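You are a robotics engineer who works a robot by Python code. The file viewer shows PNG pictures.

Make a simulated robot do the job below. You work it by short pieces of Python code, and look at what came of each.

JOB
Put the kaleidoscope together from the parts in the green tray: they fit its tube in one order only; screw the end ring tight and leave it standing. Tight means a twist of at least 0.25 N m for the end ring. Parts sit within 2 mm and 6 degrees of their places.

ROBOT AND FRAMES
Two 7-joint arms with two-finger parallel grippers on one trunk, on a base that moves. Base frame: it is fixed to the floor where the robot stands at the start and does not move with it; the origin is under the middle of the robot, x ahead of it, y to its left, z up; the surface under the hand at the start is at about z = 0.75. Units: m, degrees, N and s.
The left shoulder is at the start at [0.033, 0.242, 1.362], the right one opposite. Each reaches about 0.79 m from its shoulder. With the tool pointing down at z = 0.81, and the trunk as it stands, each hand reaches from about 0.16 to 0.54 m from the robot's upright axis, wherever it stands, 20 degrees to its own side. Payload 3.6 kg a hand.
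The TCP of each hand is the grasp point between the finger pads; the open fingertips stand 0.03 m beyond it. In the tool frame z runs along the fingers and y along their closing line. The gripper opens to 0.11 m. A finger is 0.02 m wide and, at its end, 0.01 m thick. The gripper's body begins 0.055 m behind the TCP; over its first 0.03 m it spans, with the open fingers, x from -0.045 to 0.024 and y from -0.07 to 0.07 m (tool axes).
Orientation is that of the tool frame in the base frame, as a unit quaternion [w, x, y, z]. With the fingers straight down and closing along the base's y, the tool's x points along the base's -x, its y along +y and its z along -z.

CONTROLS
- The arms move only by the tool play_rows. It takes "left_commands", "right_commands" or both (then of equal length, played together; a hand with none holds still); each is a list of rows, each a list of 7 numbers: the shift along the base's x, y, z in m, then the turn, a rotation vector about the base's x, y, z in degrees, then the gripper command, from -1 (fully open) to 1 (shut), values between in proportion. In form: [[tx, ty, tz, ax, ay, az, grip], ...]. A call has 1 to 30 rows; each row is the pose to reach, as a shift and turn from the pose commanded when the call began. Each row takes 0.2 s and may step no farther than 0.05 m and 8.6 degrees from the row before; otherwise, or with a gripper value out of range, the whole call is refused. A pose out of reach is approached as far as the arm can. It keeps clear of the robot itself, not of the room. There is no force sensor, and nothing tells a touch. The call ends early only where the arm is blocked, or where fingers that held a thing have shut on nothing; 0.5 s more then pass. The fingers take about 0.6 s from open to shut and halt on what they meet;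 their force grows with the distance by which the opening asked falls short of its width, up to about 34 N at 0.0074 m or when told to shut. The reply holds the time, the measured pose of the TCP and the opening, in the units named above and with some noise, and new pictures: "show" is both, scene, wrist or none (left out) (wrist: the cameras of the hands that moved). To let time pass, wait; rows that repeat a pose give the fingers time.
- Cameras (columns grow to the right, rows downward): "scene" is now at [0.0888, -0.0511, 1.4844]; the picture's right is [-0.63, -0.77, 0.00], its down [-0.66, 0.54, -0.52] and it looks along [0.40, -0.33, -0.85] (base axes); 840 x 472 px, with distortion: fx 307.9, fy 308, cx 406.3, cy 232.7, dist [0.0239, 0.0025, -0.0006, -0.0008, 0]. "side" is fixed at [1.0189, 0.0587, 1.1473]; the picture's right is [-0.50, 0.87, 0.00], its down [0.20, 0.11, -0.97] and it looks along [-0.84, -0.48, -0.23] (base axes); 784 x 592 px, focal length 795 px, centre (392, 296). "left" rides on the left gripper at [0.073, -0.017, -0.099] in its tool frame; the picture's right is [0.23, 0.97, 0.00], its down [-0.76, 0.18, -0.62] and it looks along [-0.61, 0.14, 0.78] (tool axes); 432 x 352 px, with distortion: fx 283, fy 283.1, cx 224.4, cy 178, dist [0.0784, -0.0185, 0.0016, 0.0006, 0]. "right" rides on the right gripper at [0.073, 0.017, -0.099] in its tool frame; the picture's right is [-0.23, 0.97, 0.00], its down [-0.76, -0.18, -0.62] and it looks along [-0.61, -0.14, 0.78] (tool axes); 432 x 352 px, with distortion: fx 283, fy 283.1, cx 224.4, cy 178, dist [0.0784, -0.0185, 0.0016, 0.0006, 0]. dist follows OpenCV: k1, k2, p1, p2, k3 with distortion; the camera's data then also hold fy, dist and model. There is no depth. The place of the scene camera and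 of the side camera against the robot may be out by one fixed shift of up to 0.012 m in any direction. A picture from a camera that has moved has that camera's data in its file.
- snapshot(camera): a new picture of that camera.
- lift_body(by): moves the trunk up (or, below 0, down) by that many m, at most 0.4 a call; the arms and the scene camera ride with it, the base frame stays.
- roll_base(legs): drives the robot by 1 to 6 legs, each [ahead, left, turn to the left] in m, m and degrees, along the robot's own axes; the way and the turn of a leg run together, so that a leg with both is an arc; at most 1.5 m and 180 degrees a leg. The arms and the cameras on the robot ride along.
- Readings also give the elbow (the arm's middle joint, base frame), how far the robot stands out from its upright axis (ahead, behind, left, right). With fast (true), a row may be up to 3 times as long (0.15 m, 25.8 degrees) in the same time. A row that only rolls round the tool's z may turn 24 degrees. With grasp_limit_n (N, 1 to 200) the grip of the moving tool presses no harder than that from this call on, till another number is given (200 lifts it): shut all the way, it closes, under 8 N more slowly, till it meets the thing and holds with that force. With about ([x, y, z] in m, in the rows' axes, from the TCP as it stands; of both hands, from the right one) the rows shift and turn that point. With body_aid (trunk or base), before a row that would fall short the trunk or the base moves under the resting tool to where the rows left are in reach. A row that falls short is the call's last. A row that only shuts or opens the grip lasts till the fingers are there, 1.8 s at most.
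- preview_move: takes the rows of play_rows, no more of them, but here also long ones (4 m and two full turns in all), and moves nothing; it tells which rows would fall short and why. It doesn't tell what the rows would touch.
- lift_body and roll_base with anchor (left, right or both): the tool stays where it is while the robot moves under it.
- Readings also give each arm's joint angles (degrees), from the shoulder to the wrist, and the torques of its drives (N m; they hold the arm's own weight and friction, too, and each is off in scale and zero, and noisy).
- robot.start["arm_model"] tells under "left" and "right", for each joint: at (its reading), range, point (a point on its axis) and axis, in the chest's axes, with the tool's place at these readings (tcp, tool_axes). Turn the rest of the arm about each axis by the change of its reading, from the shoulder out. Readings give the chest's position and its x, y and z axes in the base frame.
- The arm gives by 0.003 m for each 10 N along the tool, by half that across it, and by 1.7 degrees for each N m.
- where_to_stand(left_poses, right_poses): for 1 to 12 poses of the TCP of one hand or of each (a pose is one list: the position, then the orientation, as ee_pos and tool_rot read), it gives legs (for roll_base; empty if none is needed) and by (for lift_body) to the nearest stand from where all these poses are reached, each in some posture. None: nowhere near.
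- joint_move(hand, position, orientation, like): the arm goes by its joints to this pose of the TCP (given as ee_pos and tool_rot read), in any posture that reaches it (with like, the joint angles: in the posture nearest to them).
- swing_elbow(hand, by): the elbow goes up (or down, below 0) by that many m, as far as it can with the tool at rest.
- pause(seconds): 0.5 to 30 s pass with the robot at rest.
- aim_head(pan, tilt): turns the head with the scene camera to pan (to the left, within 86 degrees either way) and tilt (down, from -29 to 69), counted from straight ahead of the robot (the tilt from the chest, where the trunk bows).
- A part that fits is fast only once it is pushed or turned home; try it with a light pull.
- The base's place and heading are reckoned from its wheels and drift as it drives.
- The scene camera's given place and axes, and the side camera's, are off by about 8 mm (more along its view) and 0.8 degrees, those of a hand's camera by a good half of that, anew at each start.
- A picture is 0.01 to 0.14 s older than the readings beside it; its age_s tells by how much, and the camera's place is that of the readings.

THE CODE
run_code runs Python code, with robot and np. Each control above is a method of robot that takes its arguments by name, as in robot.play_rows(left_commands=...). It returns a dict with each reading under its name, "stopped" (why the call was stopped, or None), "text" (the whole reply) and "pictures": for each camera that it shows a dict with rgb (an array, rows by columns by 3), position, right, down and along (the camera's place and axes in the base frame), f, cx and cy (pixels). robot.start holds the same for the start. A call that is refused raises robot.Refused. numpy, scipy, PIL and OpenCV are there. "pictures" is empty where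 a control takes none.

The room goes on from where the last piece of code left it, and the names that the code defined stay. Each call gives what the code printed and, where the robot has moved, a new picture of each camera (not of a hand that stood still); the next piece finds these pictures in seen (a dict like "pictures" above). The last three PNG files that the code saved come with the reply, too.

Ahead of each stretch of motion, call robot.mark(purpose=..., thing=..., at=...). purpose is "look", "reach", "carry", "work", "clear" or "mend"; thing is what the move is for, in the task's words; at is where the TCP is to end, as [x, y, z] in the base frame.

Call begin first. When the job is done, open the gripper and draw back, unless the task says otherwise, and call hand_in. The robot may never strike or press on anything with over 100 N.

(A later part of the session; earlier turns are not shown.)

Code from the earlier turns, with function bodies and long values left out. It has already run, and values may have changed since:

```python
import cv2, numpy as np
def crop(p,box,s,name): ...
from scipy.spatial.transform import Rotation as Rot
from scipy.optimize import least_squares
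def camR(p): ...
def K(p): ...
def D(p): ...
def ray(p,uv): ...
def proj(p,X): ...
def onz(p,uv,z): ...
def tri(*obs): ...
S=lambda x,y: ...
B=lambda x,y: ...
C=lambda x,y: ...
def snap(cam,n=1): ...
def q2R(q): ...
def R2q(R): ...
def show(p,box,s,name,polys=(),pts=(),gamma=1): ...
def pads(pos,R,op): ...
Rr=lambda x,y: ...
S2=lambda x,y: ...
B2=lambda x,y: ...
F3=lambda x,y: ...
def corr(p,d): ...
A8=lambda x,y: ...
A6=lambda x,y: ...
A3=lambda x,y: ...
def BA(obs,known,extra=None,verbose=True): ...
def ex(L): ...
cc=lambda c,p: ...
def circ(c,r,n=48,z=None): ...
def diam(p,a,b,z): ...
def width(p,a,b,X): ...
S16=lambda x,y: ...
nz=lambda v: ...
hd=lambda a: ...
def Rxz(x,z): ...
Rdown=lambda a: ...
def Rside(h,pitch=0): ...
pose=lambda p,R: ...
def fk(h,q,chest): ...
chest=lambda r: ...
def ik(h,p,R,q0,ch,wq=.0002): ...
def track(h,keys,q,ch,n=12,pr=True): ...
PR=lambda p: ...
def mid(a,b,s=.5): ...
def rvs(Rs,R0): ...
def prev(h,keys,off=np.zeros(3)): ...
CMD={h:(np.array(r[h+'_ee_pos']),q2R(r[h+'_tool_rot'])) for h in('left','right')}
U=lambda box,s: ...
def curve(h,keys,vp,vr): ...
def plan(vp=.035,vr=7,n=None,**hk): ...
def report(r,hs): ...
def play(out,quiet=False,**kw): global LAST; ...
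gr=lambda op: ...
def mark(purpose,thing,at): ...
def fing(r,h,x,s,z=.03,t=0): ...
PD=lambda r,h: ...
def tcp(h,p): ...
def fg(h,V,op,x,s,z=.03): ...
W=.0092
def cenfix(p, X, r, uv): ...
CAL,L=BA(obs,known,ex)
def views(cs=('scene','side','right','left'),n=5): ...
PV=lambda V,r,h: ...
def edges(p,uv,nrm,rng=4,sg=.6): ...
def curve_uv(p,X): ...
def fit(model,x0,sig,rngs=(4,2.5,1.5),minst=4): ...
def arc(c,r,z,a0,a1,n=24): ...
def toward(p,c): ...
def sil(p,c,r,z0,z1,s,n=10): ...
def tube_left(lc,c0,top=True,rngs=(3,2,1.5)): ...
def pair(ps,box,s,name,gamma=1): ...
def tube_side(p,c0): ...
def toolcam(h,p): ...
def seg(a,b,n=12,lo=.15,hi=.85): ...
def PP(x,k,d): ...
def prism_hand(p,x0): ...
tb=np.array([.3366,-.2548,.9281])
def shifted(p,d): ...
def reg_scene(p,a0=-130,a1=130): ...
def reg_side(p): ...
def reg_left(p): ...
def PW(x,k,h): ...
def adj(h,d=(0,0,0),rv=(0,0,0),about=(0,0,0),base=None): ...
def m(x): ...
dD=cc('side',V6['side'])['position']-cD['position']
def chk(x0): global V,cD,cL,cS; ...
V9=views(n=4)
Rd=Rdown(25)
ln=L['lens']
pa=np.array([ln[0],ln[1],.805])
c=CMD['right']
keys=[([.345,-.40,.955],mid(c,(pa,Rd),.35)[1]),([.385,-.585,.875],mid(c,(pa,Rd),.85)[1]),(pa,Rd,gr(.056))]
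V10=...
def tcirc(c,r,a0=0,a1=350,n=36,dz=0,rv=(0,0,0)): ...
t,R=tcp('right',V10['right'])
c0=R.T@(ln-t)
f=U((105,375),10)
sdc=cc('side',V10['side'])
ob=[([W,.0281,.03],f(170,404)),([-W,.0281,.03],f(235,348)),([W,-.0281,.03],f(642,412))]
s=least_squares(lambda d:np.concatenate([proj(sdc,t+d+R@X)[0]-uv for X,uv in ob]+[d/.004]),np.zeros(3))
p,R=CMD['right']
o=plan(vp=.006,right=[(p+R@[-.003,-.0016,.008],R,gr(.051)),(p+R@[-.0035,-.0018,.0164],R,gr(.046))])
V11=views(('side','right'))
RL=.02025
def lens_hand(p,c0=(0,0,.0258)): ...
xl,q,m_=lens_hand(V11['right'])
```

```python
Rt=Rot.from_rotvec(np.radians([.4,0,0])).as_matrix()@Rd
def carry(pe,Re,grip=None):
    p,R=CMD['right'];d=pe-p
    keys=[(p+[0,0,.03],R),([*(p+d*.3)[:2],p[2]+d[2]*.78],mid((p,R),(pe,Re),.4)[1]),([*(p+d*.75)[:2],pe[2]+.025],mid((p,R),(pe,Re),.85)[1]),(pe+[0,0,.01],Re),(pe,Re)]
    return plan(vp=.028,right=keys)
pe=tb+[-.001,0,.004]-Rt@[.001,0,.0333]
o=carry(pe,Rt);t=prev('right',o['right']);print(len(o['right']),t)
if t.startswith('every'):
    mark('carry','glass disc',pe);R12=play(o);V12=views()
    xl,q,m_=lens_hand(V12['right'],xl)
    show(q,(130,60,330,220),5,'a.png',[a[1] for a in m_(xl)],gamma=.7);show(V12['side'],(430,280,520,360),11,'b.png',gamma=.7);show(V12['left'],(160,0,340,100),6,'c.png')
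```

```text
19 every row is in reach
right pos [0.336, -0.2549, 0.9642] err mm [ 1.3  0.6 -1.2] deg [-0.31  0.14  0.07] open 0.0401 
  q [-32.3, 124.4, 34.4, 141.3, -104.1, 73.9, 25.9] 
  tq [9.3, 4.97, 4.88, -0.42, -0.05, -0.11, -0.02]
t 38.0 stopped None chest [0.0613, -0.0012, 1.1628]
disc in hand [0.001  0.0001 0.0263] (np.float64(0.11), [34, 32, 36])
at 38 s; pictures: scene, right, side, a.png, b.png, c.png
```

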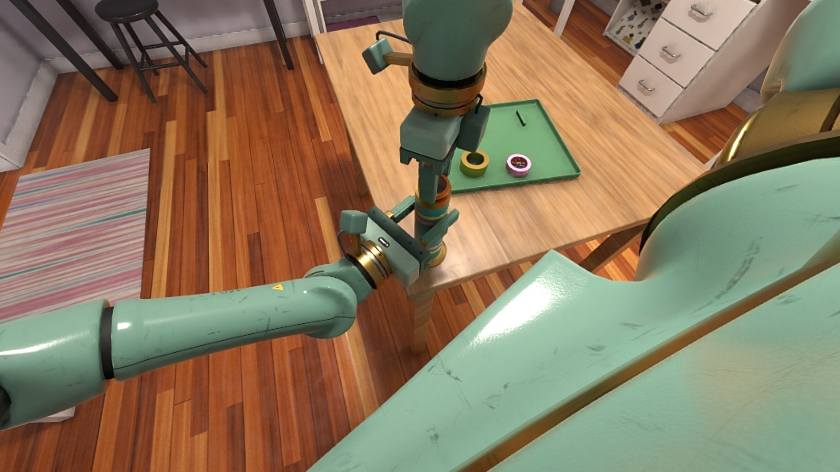

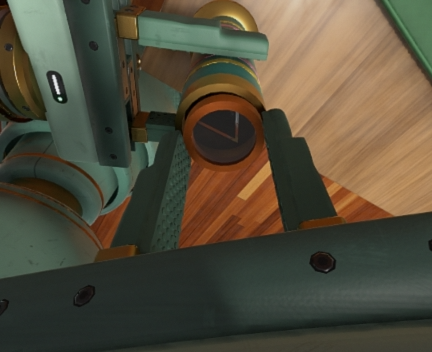

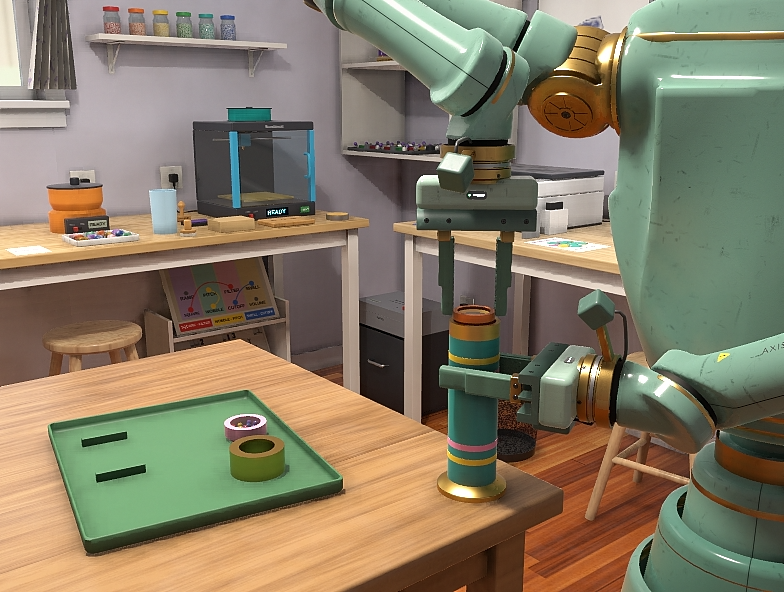

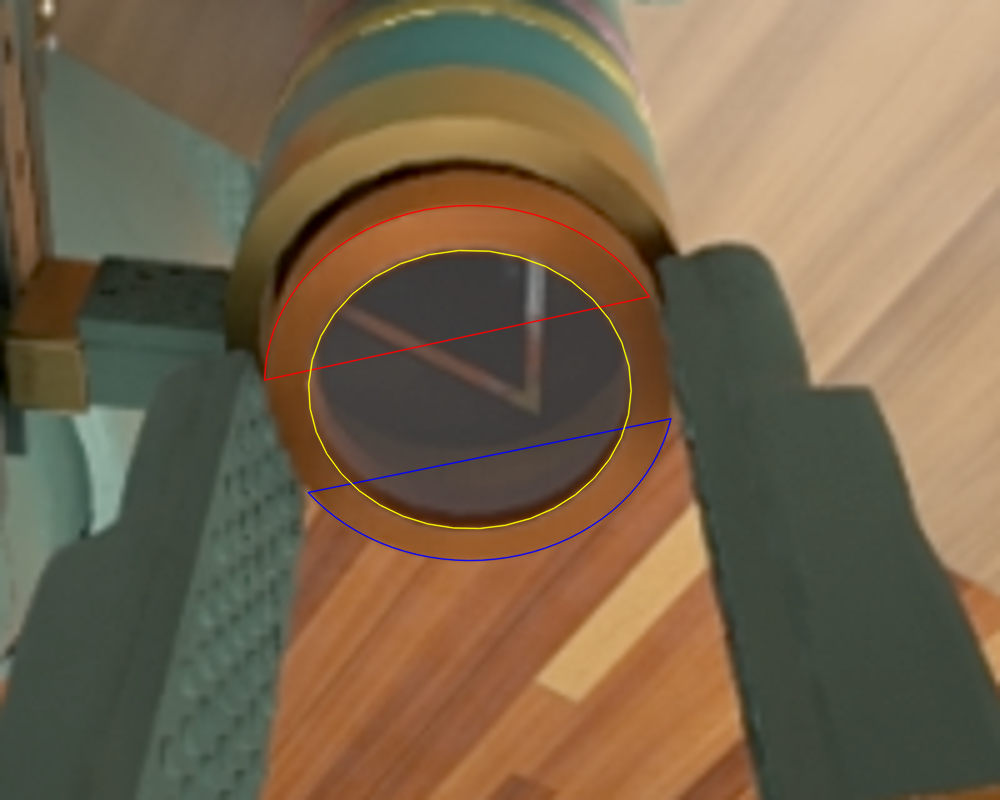

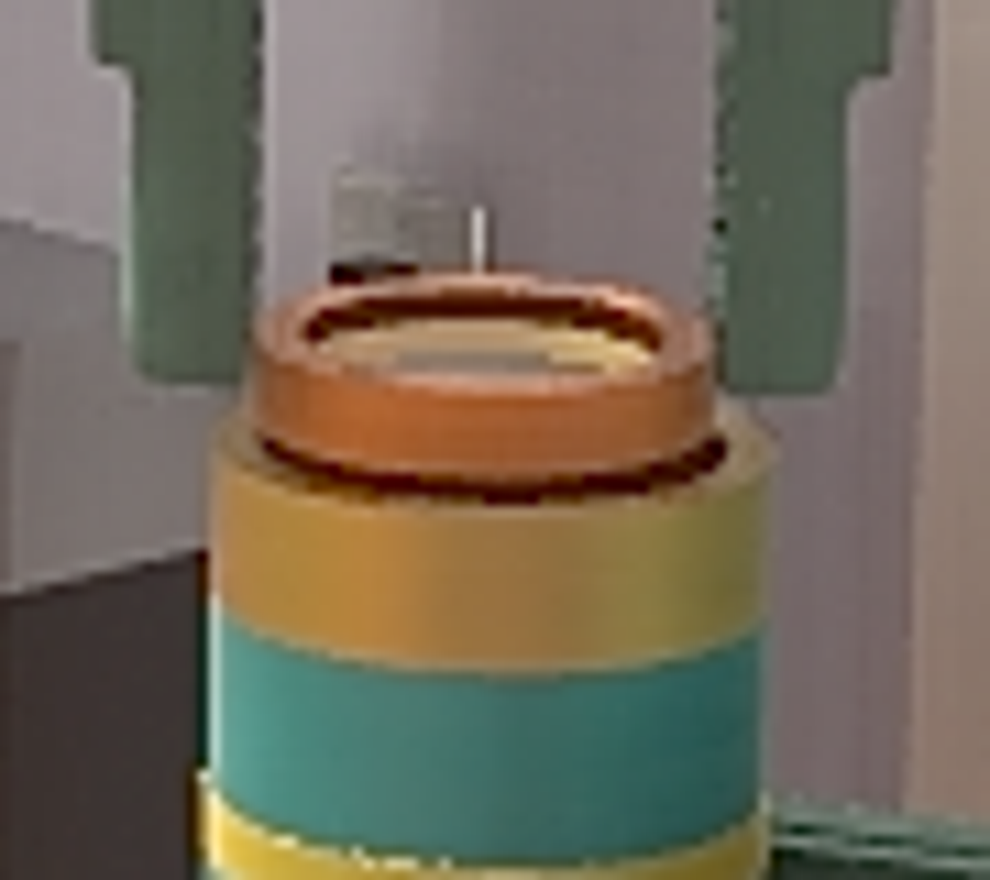

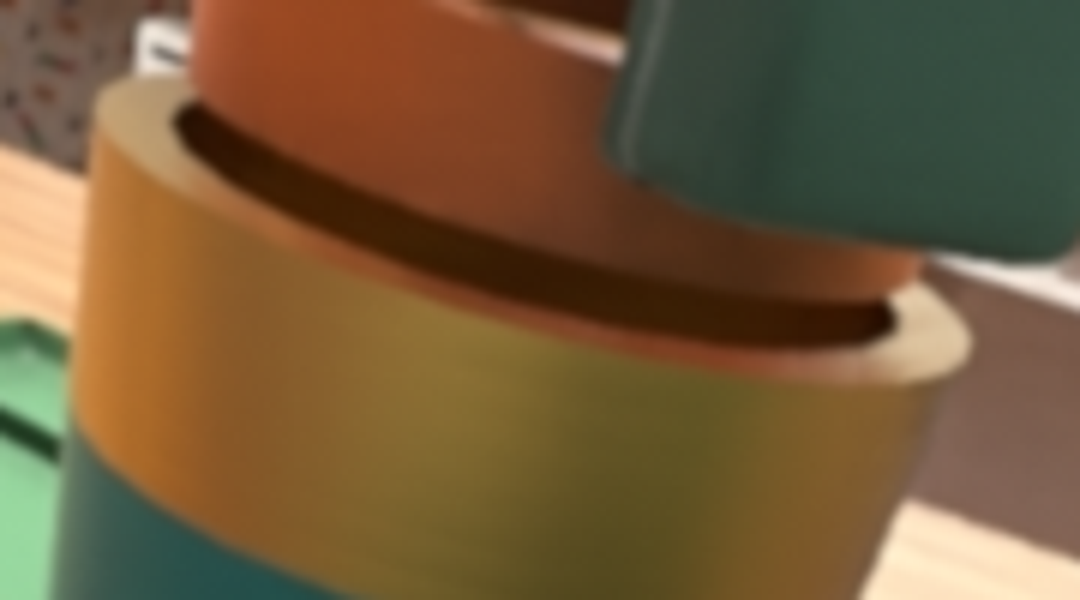

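```python
cL=reg_left(V12['left']);cD=shifted(cc('side',V12['side']),dD)
aL,aD=toward(cL,tb),toward(cD,tb)
def md(x):
    c=tb+x[:3];r=x[3]
    return [(cL,arc(c,r,c[2],aL-80,aL+80,30)),(cL,sil(cL,c,r,c[2]+.001,c[2]+.004,-1,8)),(cD,arc(c,r,c[2],aD-70,aD+70)),(cD,sil(cD,c,r,c[2]+.001,c[2]+.006,1,8)),(cD,sil(cD,c,r,c[2]+.001,c[2]+.006,-1,8)),(cD,arc(c,.01595,c[2]+x[4],aD+90,aD+270))]
x,i=fit(md,[0,-.0008,.0025,RL,.007],np.array([.002,.002,.002,.0003,.001]),rngs=(3,1.5,1));print(x*1e3,i)
show(cL,(160,0,340,100),6,'a.png',[a[1] for a in md(x)[:2]]);show(cD,(440,295,510,345),14,'b.png',[a[1] for a in md(x)[2:]])
def tube_hand(p,c0,inner=True):
    q=toolcam('right',p);m=lambda x:[(q,tcirc(x,.025,-85,70)),(q,tcirc(x,.025,-50,50,dz=.0144))]+([(q,tcirc(x,.021,-60,50))] if inner else [])
    x,i=fit(m,c0,np.array([.002,.002,.00005]),rngs=(2.5,1.5,1));print('tube in right tool',x,i);return x,q,m
xt,q,m_=tube_hand(V12['right'],xl+[0,-.0008,.007+x[2]]);print('disc-tube by right cam',CMD['right'][1]@(xl+[0,0,.007]-xt)*1e3)
show(q,(160,60,280,180),8,'c.png',[a[1] for a in m_(xt)])
```

```text
left reg [0.05   0.0005 0.0117] (np.float64(0.1), [24, 20, 20, 24, 24])
[-0.1001 -1.0642  2.1854 20.8208  7.3226] (np.float64(0.11), [30, 4, 24, 8, 8, 24])
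tube in right tool [ 0.0008 -0.0011  0.0355] (np.float64(0.2), [29, 36, 36])
disc-tube by right cam [ 0.696  -1.0458  2.1929]
at 38 s; pictures: a.png, b.png, c.png
```

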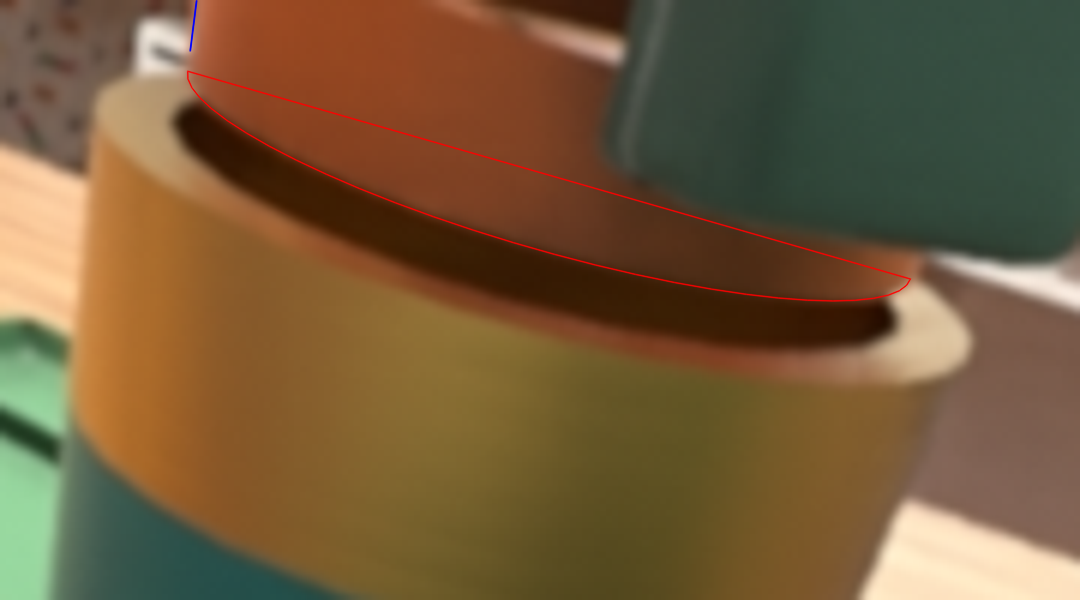

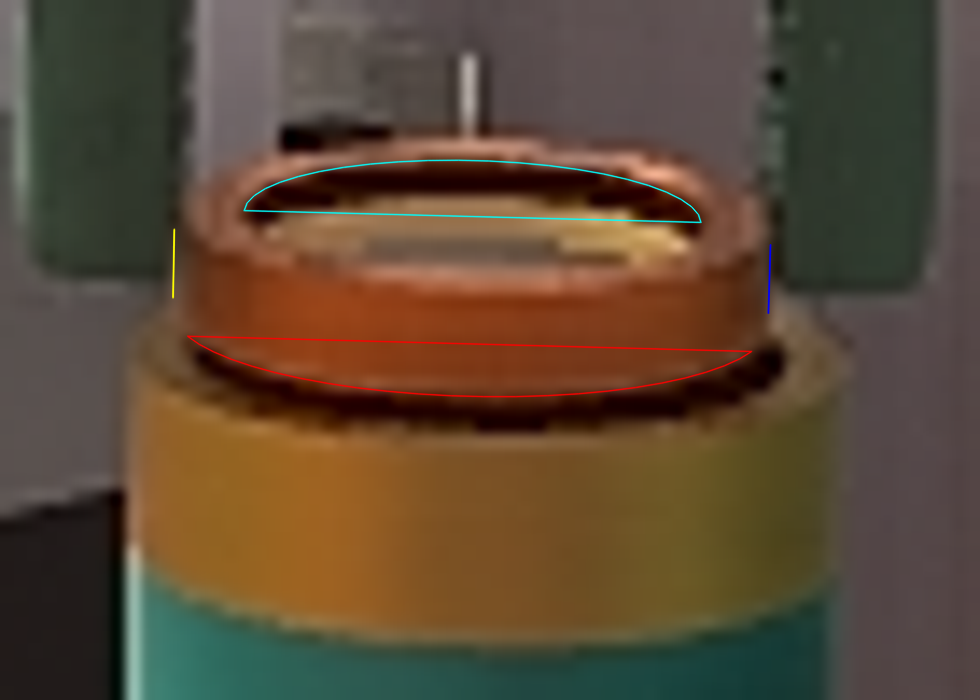

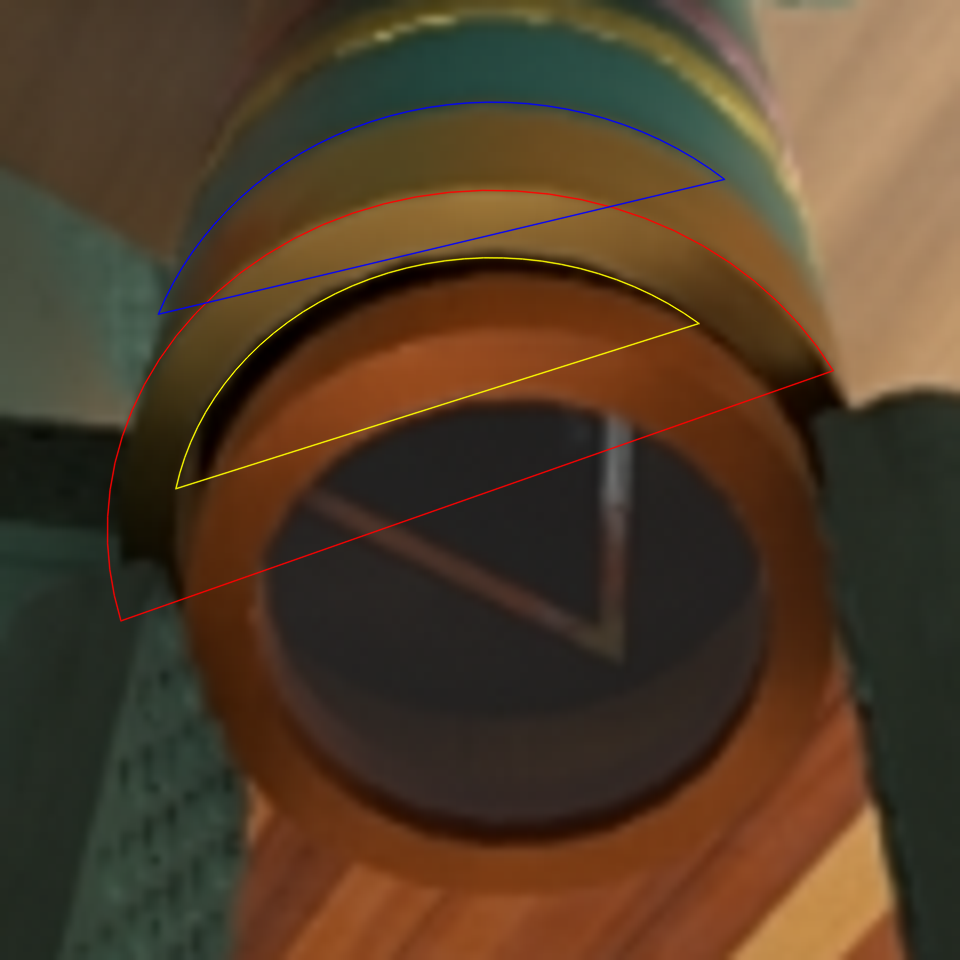

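```python
k1=adj('right',[-.0001,.00085,-.001]);k2=adj('right',[-.0001,.00085,-.0048])
mark('carry','glass disc',k2[0])
R13=play(plan(n=4,right=[k1,k2]));V13=views(('side','right','left'));reg_left(V13['left'])
lens_hand(V13['right'],xl)
show(V13['right'],(160,60,280,180),8,'a.png',gamma=.7);show(V13['side'],(430,280,520,360),11,'b.png',gamma=.7);show(V13['left'],(160,0,340,100),6,'c.png')
```

```text
right pos [0.3364, -0.2536, 0.9603] err mm [ 1.8  1.  -0.3] deg [-0.2   0.16  0.07] open 0.0399 
  q [-33.2, 124.7, 34.3, 141.3, -104.7, 73.1, 26.7] 
  tq [8.39, 5.89, 5.0, -0.29, -0.01, -0.02, 0.08]
t 39.0 stopped None chest [0.0612, -0.0011, 1.1628]
left reg [0.0501 0.0005 0.0118] (np.float64(0.11), [24, 20, 20, 21, 21])
disc in hand [0.0026 0.0007 0.0236] (np.float64(0.18), [35, 32, 36])
at 39 s; pictures: scene, right, left, side, a.png, b.png, c.png
```

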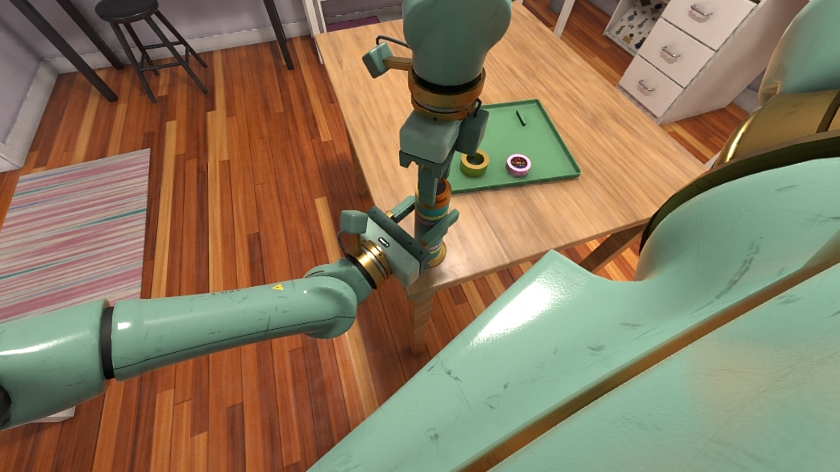

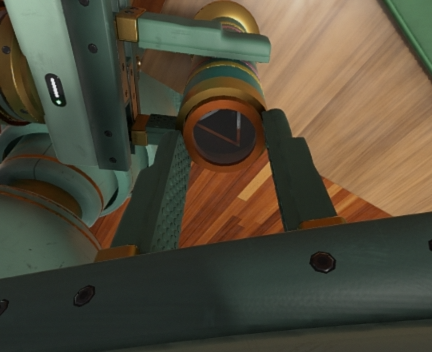

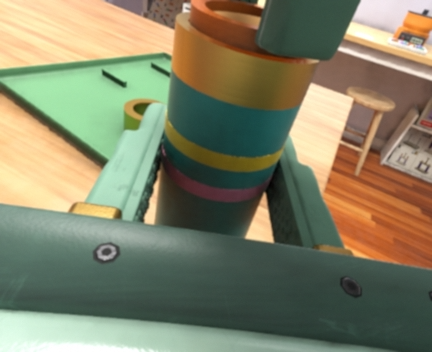

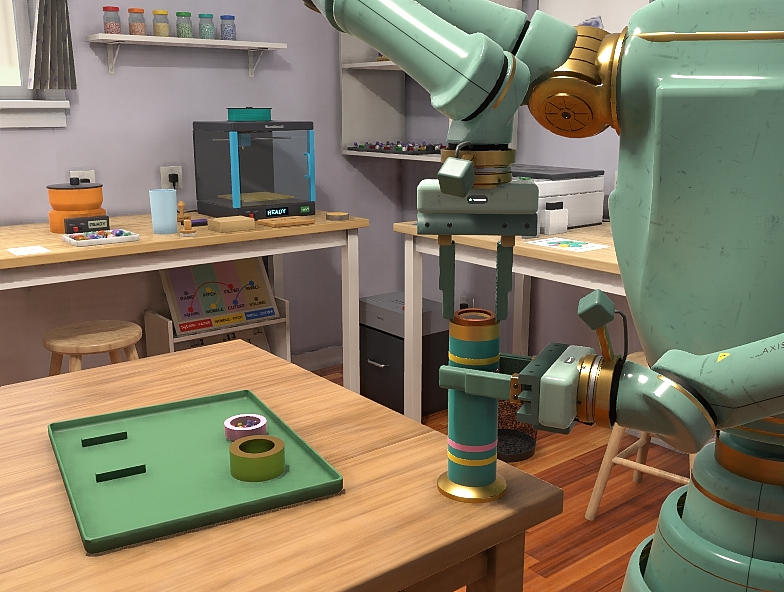

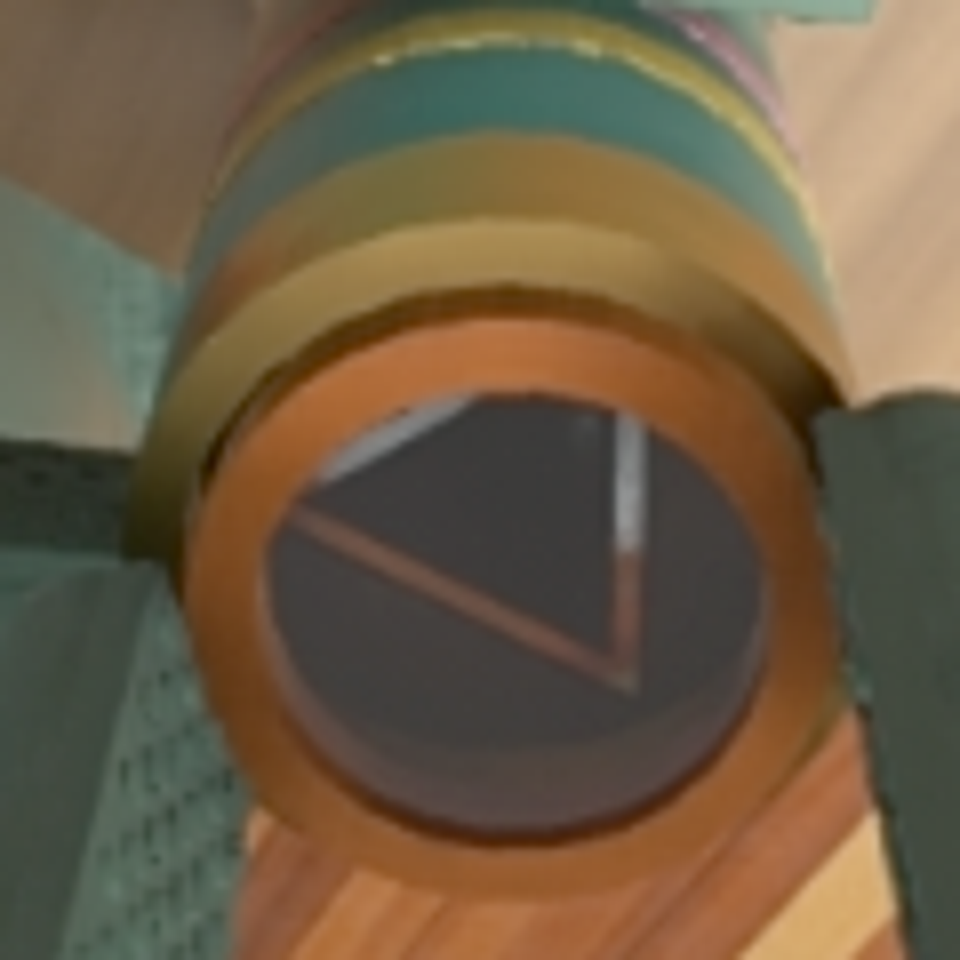

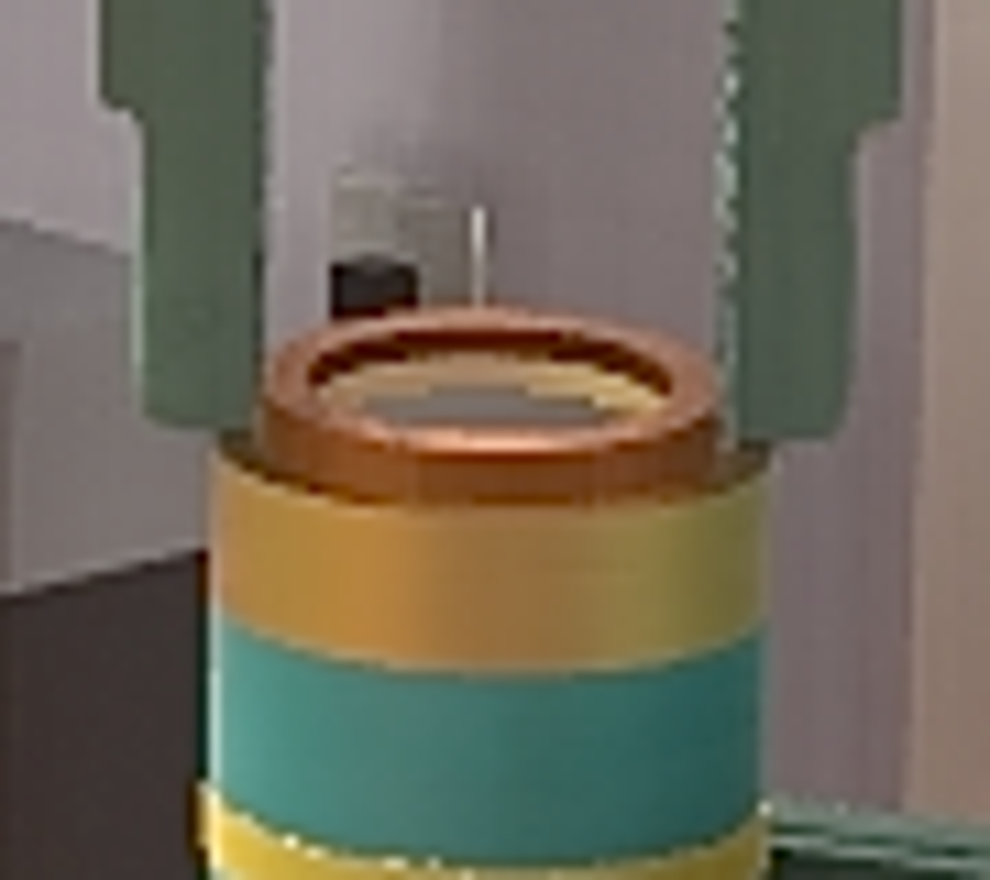

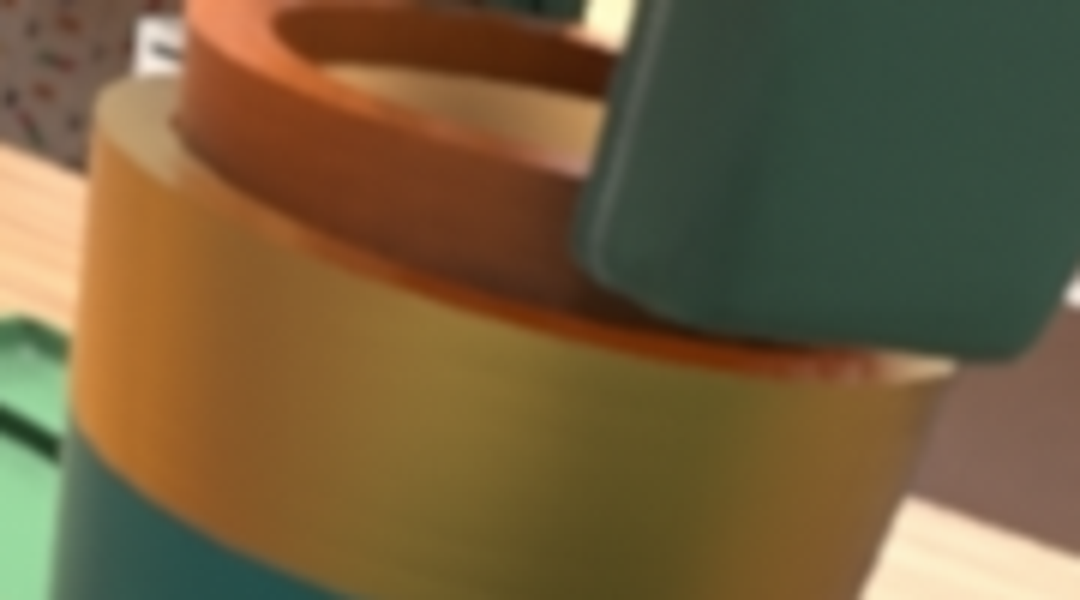

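```python
def lens_hand2(p,x0):
    q=toolcam('right',p);m=lambda x:[(q,tcirc(x,RL,-70,70,rv=[x[3],x[4],0])),(q,tcirc(x,RL,110,250,rv=[x[3],x[4],0])),(q,tcirc(x,.01595,rv=[x[3],x[4],0]))]
    x,i=fit(m,x0,np.array([.002,.002,.002,.1,.1]),rngs=(3,1.5,1));print('disc in hand',x[:3]*1e3,np.degrees(x[3:]),i);return x
xa=lens_hand2(V12['right'],[*xl,0,0]);xb=lens_hand2(V13['right'],[*xl,0,0])
def warc(x,r,dz,a0,a1,n=24):
    t=np.radians(np.linspace(a0,a1,n));return tb+x[:3]+Rot.from_rotvec([x[3],x[4],0]).apply(np.stack([r*np.cos(t),r*np.sin(t),np.full(n,dz)],1))
def lensW(V,x0):
    global cL,cD
    cL=reg_left(V['left']);cD=shifted(cc('side',V['side']),dD)
    md=lambda x:[(cL,warc(x,.01595,0,aL-170,aL-8,40)),(cL,warc(x,RL,0,aL-75,aL-5)),(cD,warc(x,.01595,0,aD+90,aD+270)),(cD,warc(x,RL,0,aD-70,aD+70)),(cD,warc(x,RL,0,aD+110,aD+250))]
    x,i=fit(md,x0,np.array([.002,.002,.002,.05,.05]),rngs=(2,1.5,1));print(x[:3]*1e3,np.degrees(x[3:]),i)
    b=warc(x,RL,-.0072,0,330,12)-tb;print('lower edge r',np.round(np.hypot(b[:,0],b[:,1])*1e3,1),'z',np.round(b[:,2]*1e3,1))
    show(cL,(160,0,340,100),6,'a.png',[a[1] for a in md(x)[:2]]);show(cD,(440,295,510,345),14,'b.png',[a[1] for a in md(x)[2:]]);return x
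rv=CMD['right'][1]@[xb[3]-xa[3],xb[4]-xa[4],0]
xW=lensW(V13,[0,0,.005,rv[0],rv[1]])
tube_hand(V13['right'],[.001,0,.031],inner=False)
```

```text
disc in hand [ 1.2575  0.2075 25.8207] [-1.0156  0.191 ] (np.float64(0.11), [34, 32, 36])
disc in hand [ 1.825   0.4633 25.0773] [-0.0981 -1.6414] (np.float64(0.11), [34, 31, 36])
left reg [0.0501 0.0005 0.0118] (np.float64(0.11), [24, 20, 20, 21, 21])
[-0.8061  0.9577  4.6889] [2.6292 1.2784] (np.float64(0.24), [31, 24, 24, 24, 23])
lower edge r [19.3 20.1 20.9 21.5 21.8 21.7 21.3 20.5 19.7 19.  18.6 18.8] z [-3.  -2.4 -1.9 -1.6 -1.5 -1.6 -2.1 -2.6 -3.1 -3.4 -3.5 -3.4]
tube in right tool [ 0.0004 -0.0003  0.031 ] (np.float64(0.13), [31, 36])
at 39 s; pictures: a.png, b.png
```

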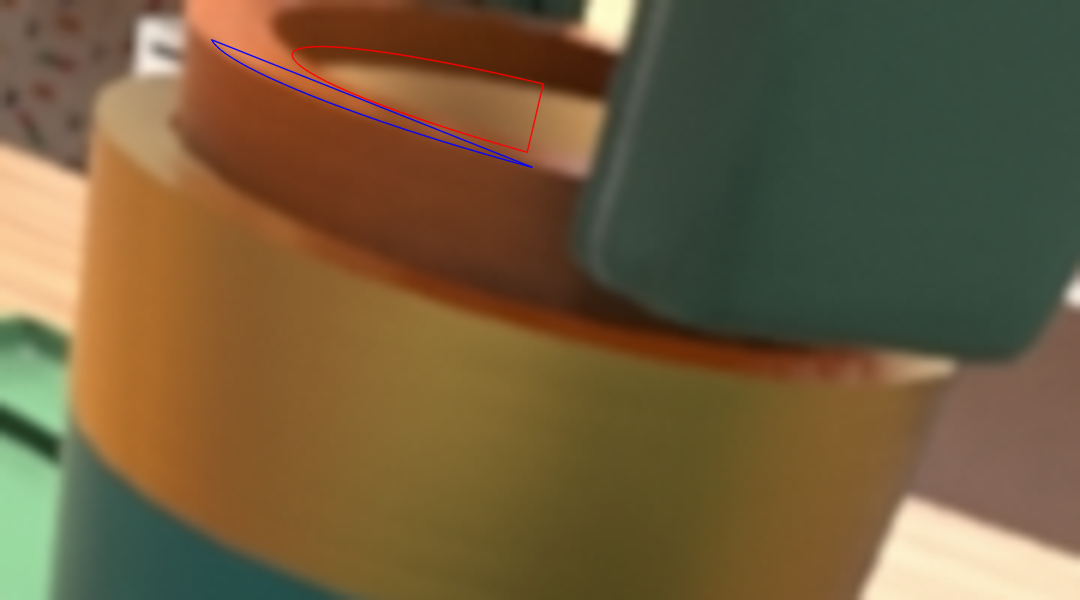

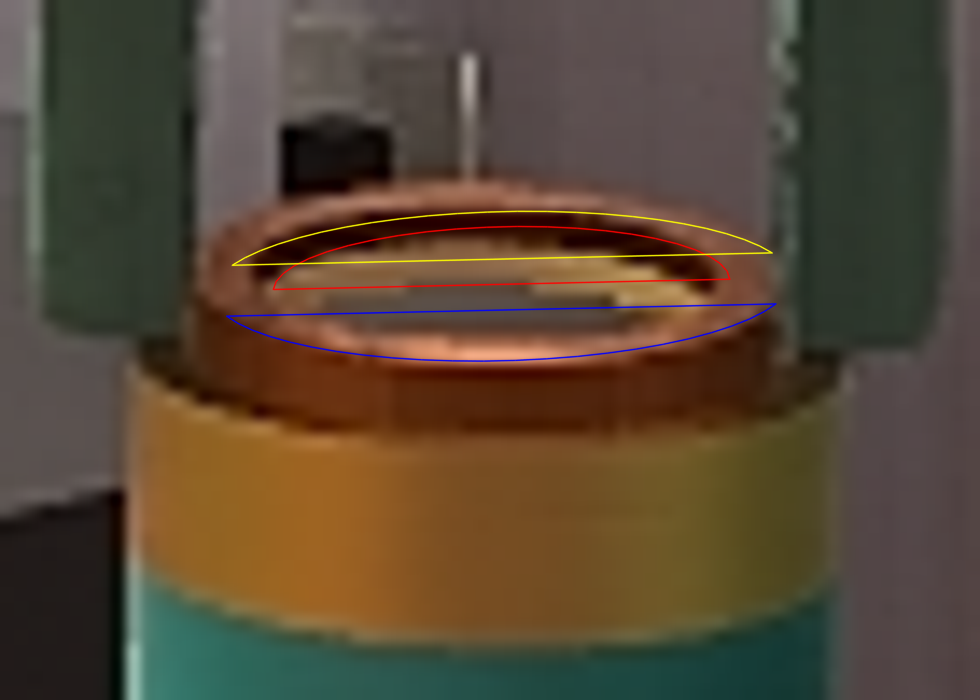

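```python
rv=hd(115)*np.radians(4)
xW=lensW(V13,[0,0,.0057,rv[0],rv[1]])
```

```text
left reg [0.0501 0.0005 0.0118] (np.float64(0.11), [24, 20, 20, 21, 21])
[0.4296 0.2409 5.9816] [-1.3418  2.3942] (np.float64(0.1), [28, 24, 24, 24, 24])
lower edge r [20.4 20.4 20.4 20.3 20.2 20.2 20.1 20.1 20.1 20.2 20.3 20.3] z [-2.1 -2.2 -2.  -1.7 -1.2 -0.7 -0.4 -0.2 -0.4 -0.7 -1.2 -1.7]
at 39 s; pictures: a.png, b.png
```

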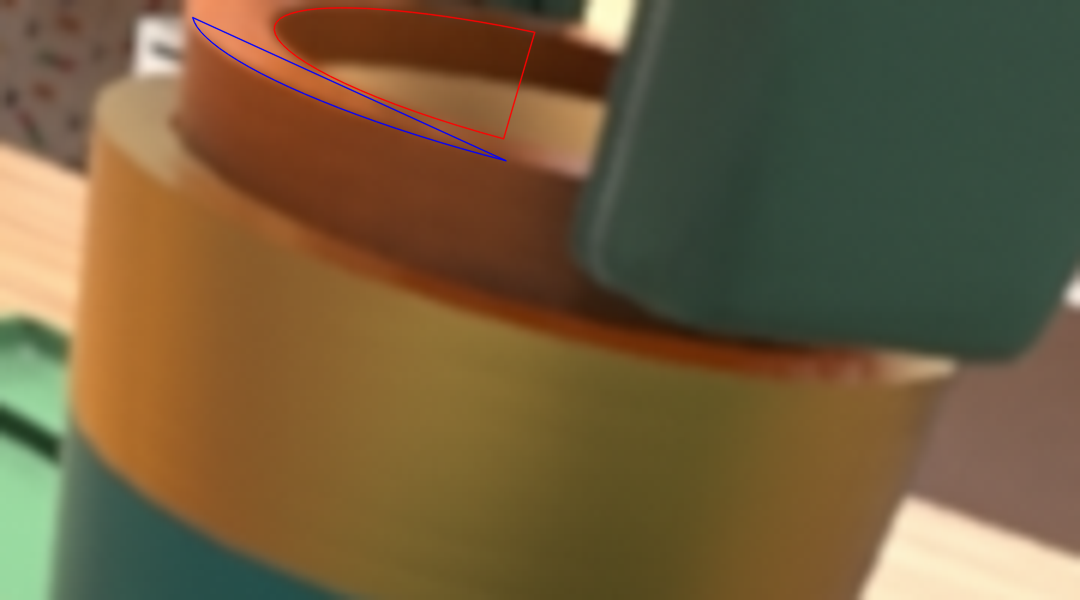

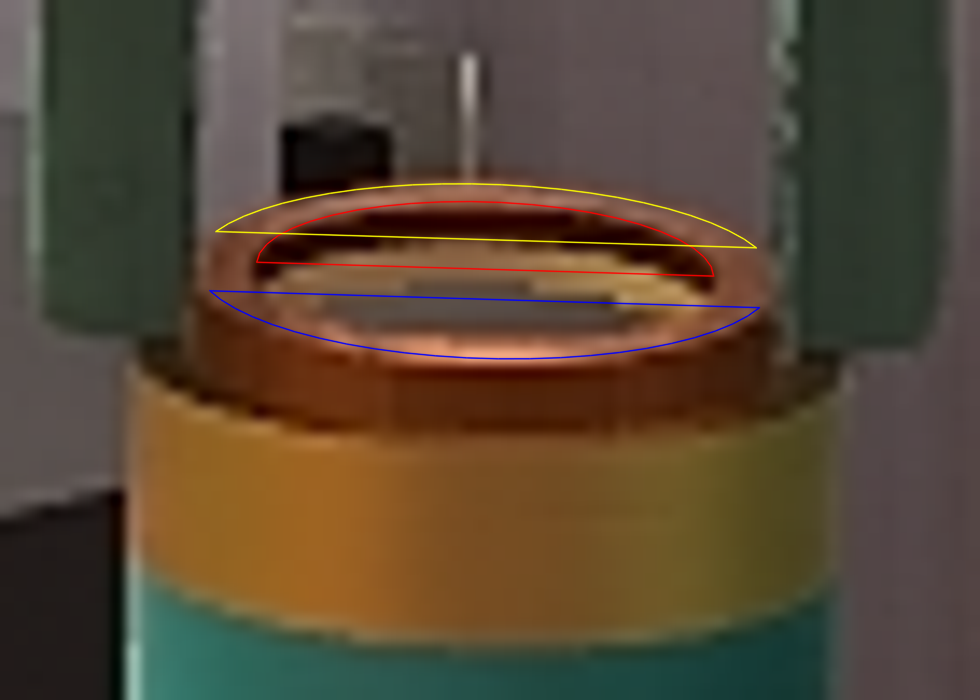

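```python
k=adj('right',hd(25)*.0008+[0,0,-.0004])
mark('carry','glass disc',k[0])
R14=play(plan(n=2,right=[k]));V14=views(('side','right','left'))
xW=lensW(V14,xW+[.0005,.0002,-.0005,0,0]);lens_hand2(V14['right'],xb)
```

```text
right pos [0.3369, -0.2538, 0.9599] err mm [ 1.6  0.5 -0.3] deg [-0.2   0.16  0.07] open 0.0401 
  q [-33.3, 124.7, 34.2, 141.2, -104.8, 73.0, 26.6] 
  tq [8.54, 5.51, 5.06, -0.82, -0.09, -0.05, 0.01]
t 39.6 stopped None chest [0.0612, -0.0011, 1.1628]
left reg [0.05   0.0006 0.0117] (np.float64(0.12), [24, 20, 20, 20, 22])
[0.9714 0.14   5.4655] [-1.4525  2.8603] (np.float64(0.1), [40, 24, 24, 24, 23])
lower edge r [20.8 20.7 20.5 20.2 19.9 19.7 19.6 19.7 20.  20.3 20.6 20.8] z [-2.7 -2.9 -2.7 -2.2 -1.7 -1.1 -0.7 -0.6 -0.8 -1.2 -1.8 -2.3]
disc in hand [ 1.8005  0.5053 25.1456] [-0.0679 -1.9524] (np.float64(0.12), [36, 34, 36])
at 40 s; pictures: scene, left, side, a.png, b.png
```

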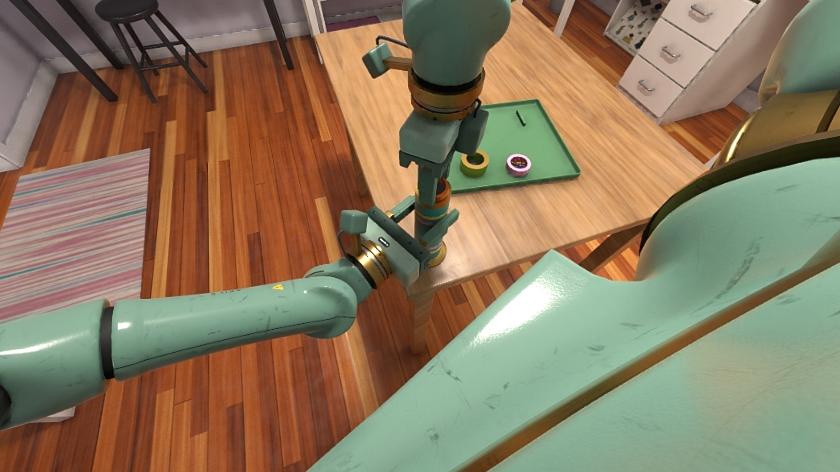

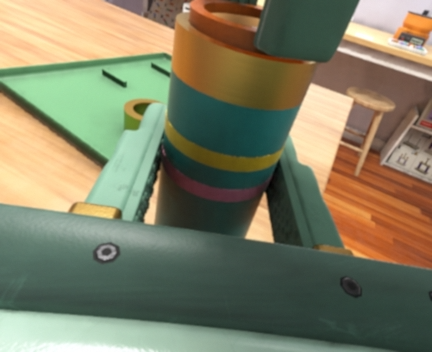

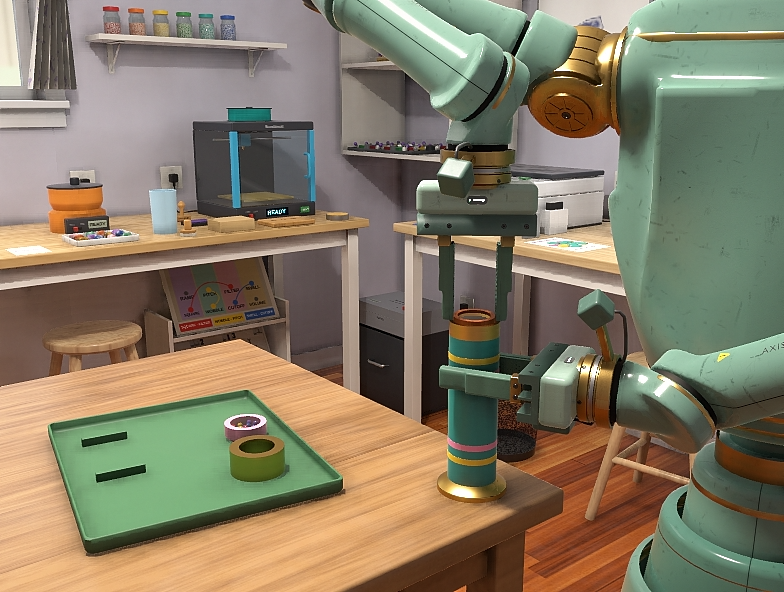

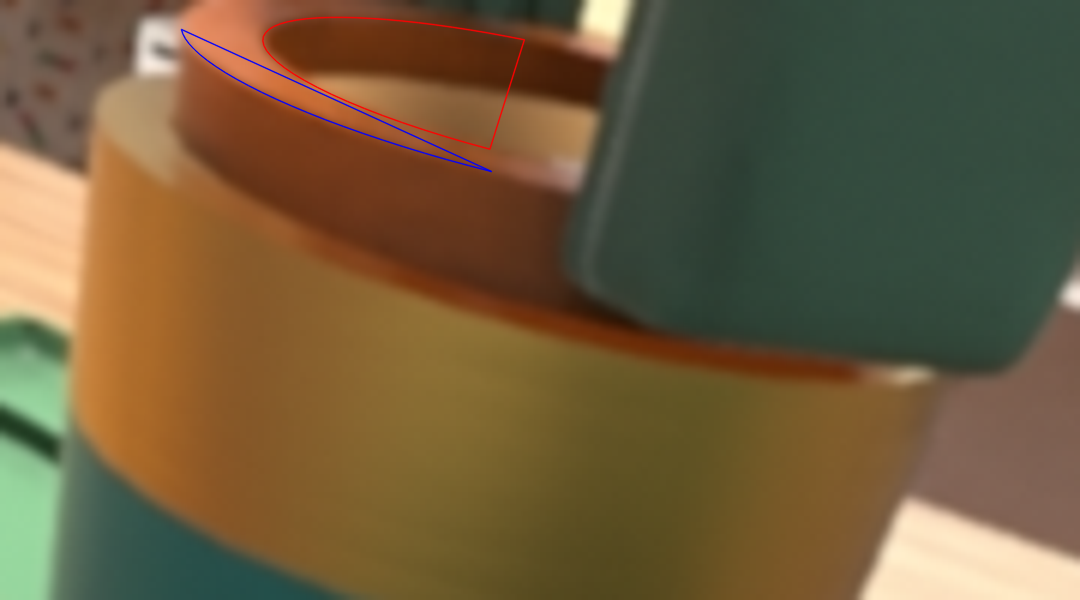

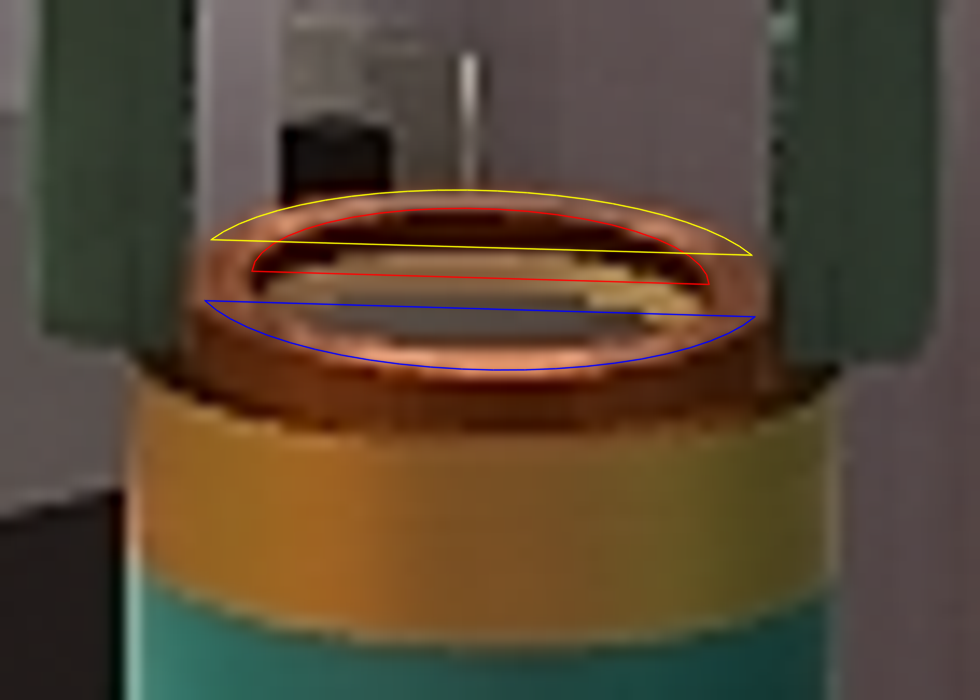

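```python
p,R=CMD['right'];P_LENS=p.copy();mark('clear','glass disc',p+[0,0,.015])
R15=play({'right':[(p,R,gr(.047)),(p+[0,0,.005],R,gr(.055)),(p+[0,-.003,.015],R,gr(.064))]})
V15=views();reg_left(V15['left'])
pair([V9['scene'],V15['scene']],(410,170,456,212),15,'a.png');show(V15['right'],(160,50,280,170),8,'b.png',gamma=.7);show(V15['left'],(160,0,340,100),6,'c.png',gamma=.7)
```

```text
right pos [0.3362, -0.2558, 0.9753] err mm [0.9 1.5 0.1] deg [-0.2   0.16  0.07] open 0.0641 
  q [-31.2, 123.1, 35.5, 141.1, -103.0, 76.3, 23.6] 
  tq [8.28, 6.18, 5.34, -1.01, 0.0, -0.1, 0.05]
t 40.9 stopped None chest [0.0614, -0.0008, 1.1635]
left reg [0.05   0.0005 0.0117] (np.float64(0.11), [24, 20, 20, 24, 24])
at 41 s; pictures: scene, right, left, side, a.png, b.png, c.png
```

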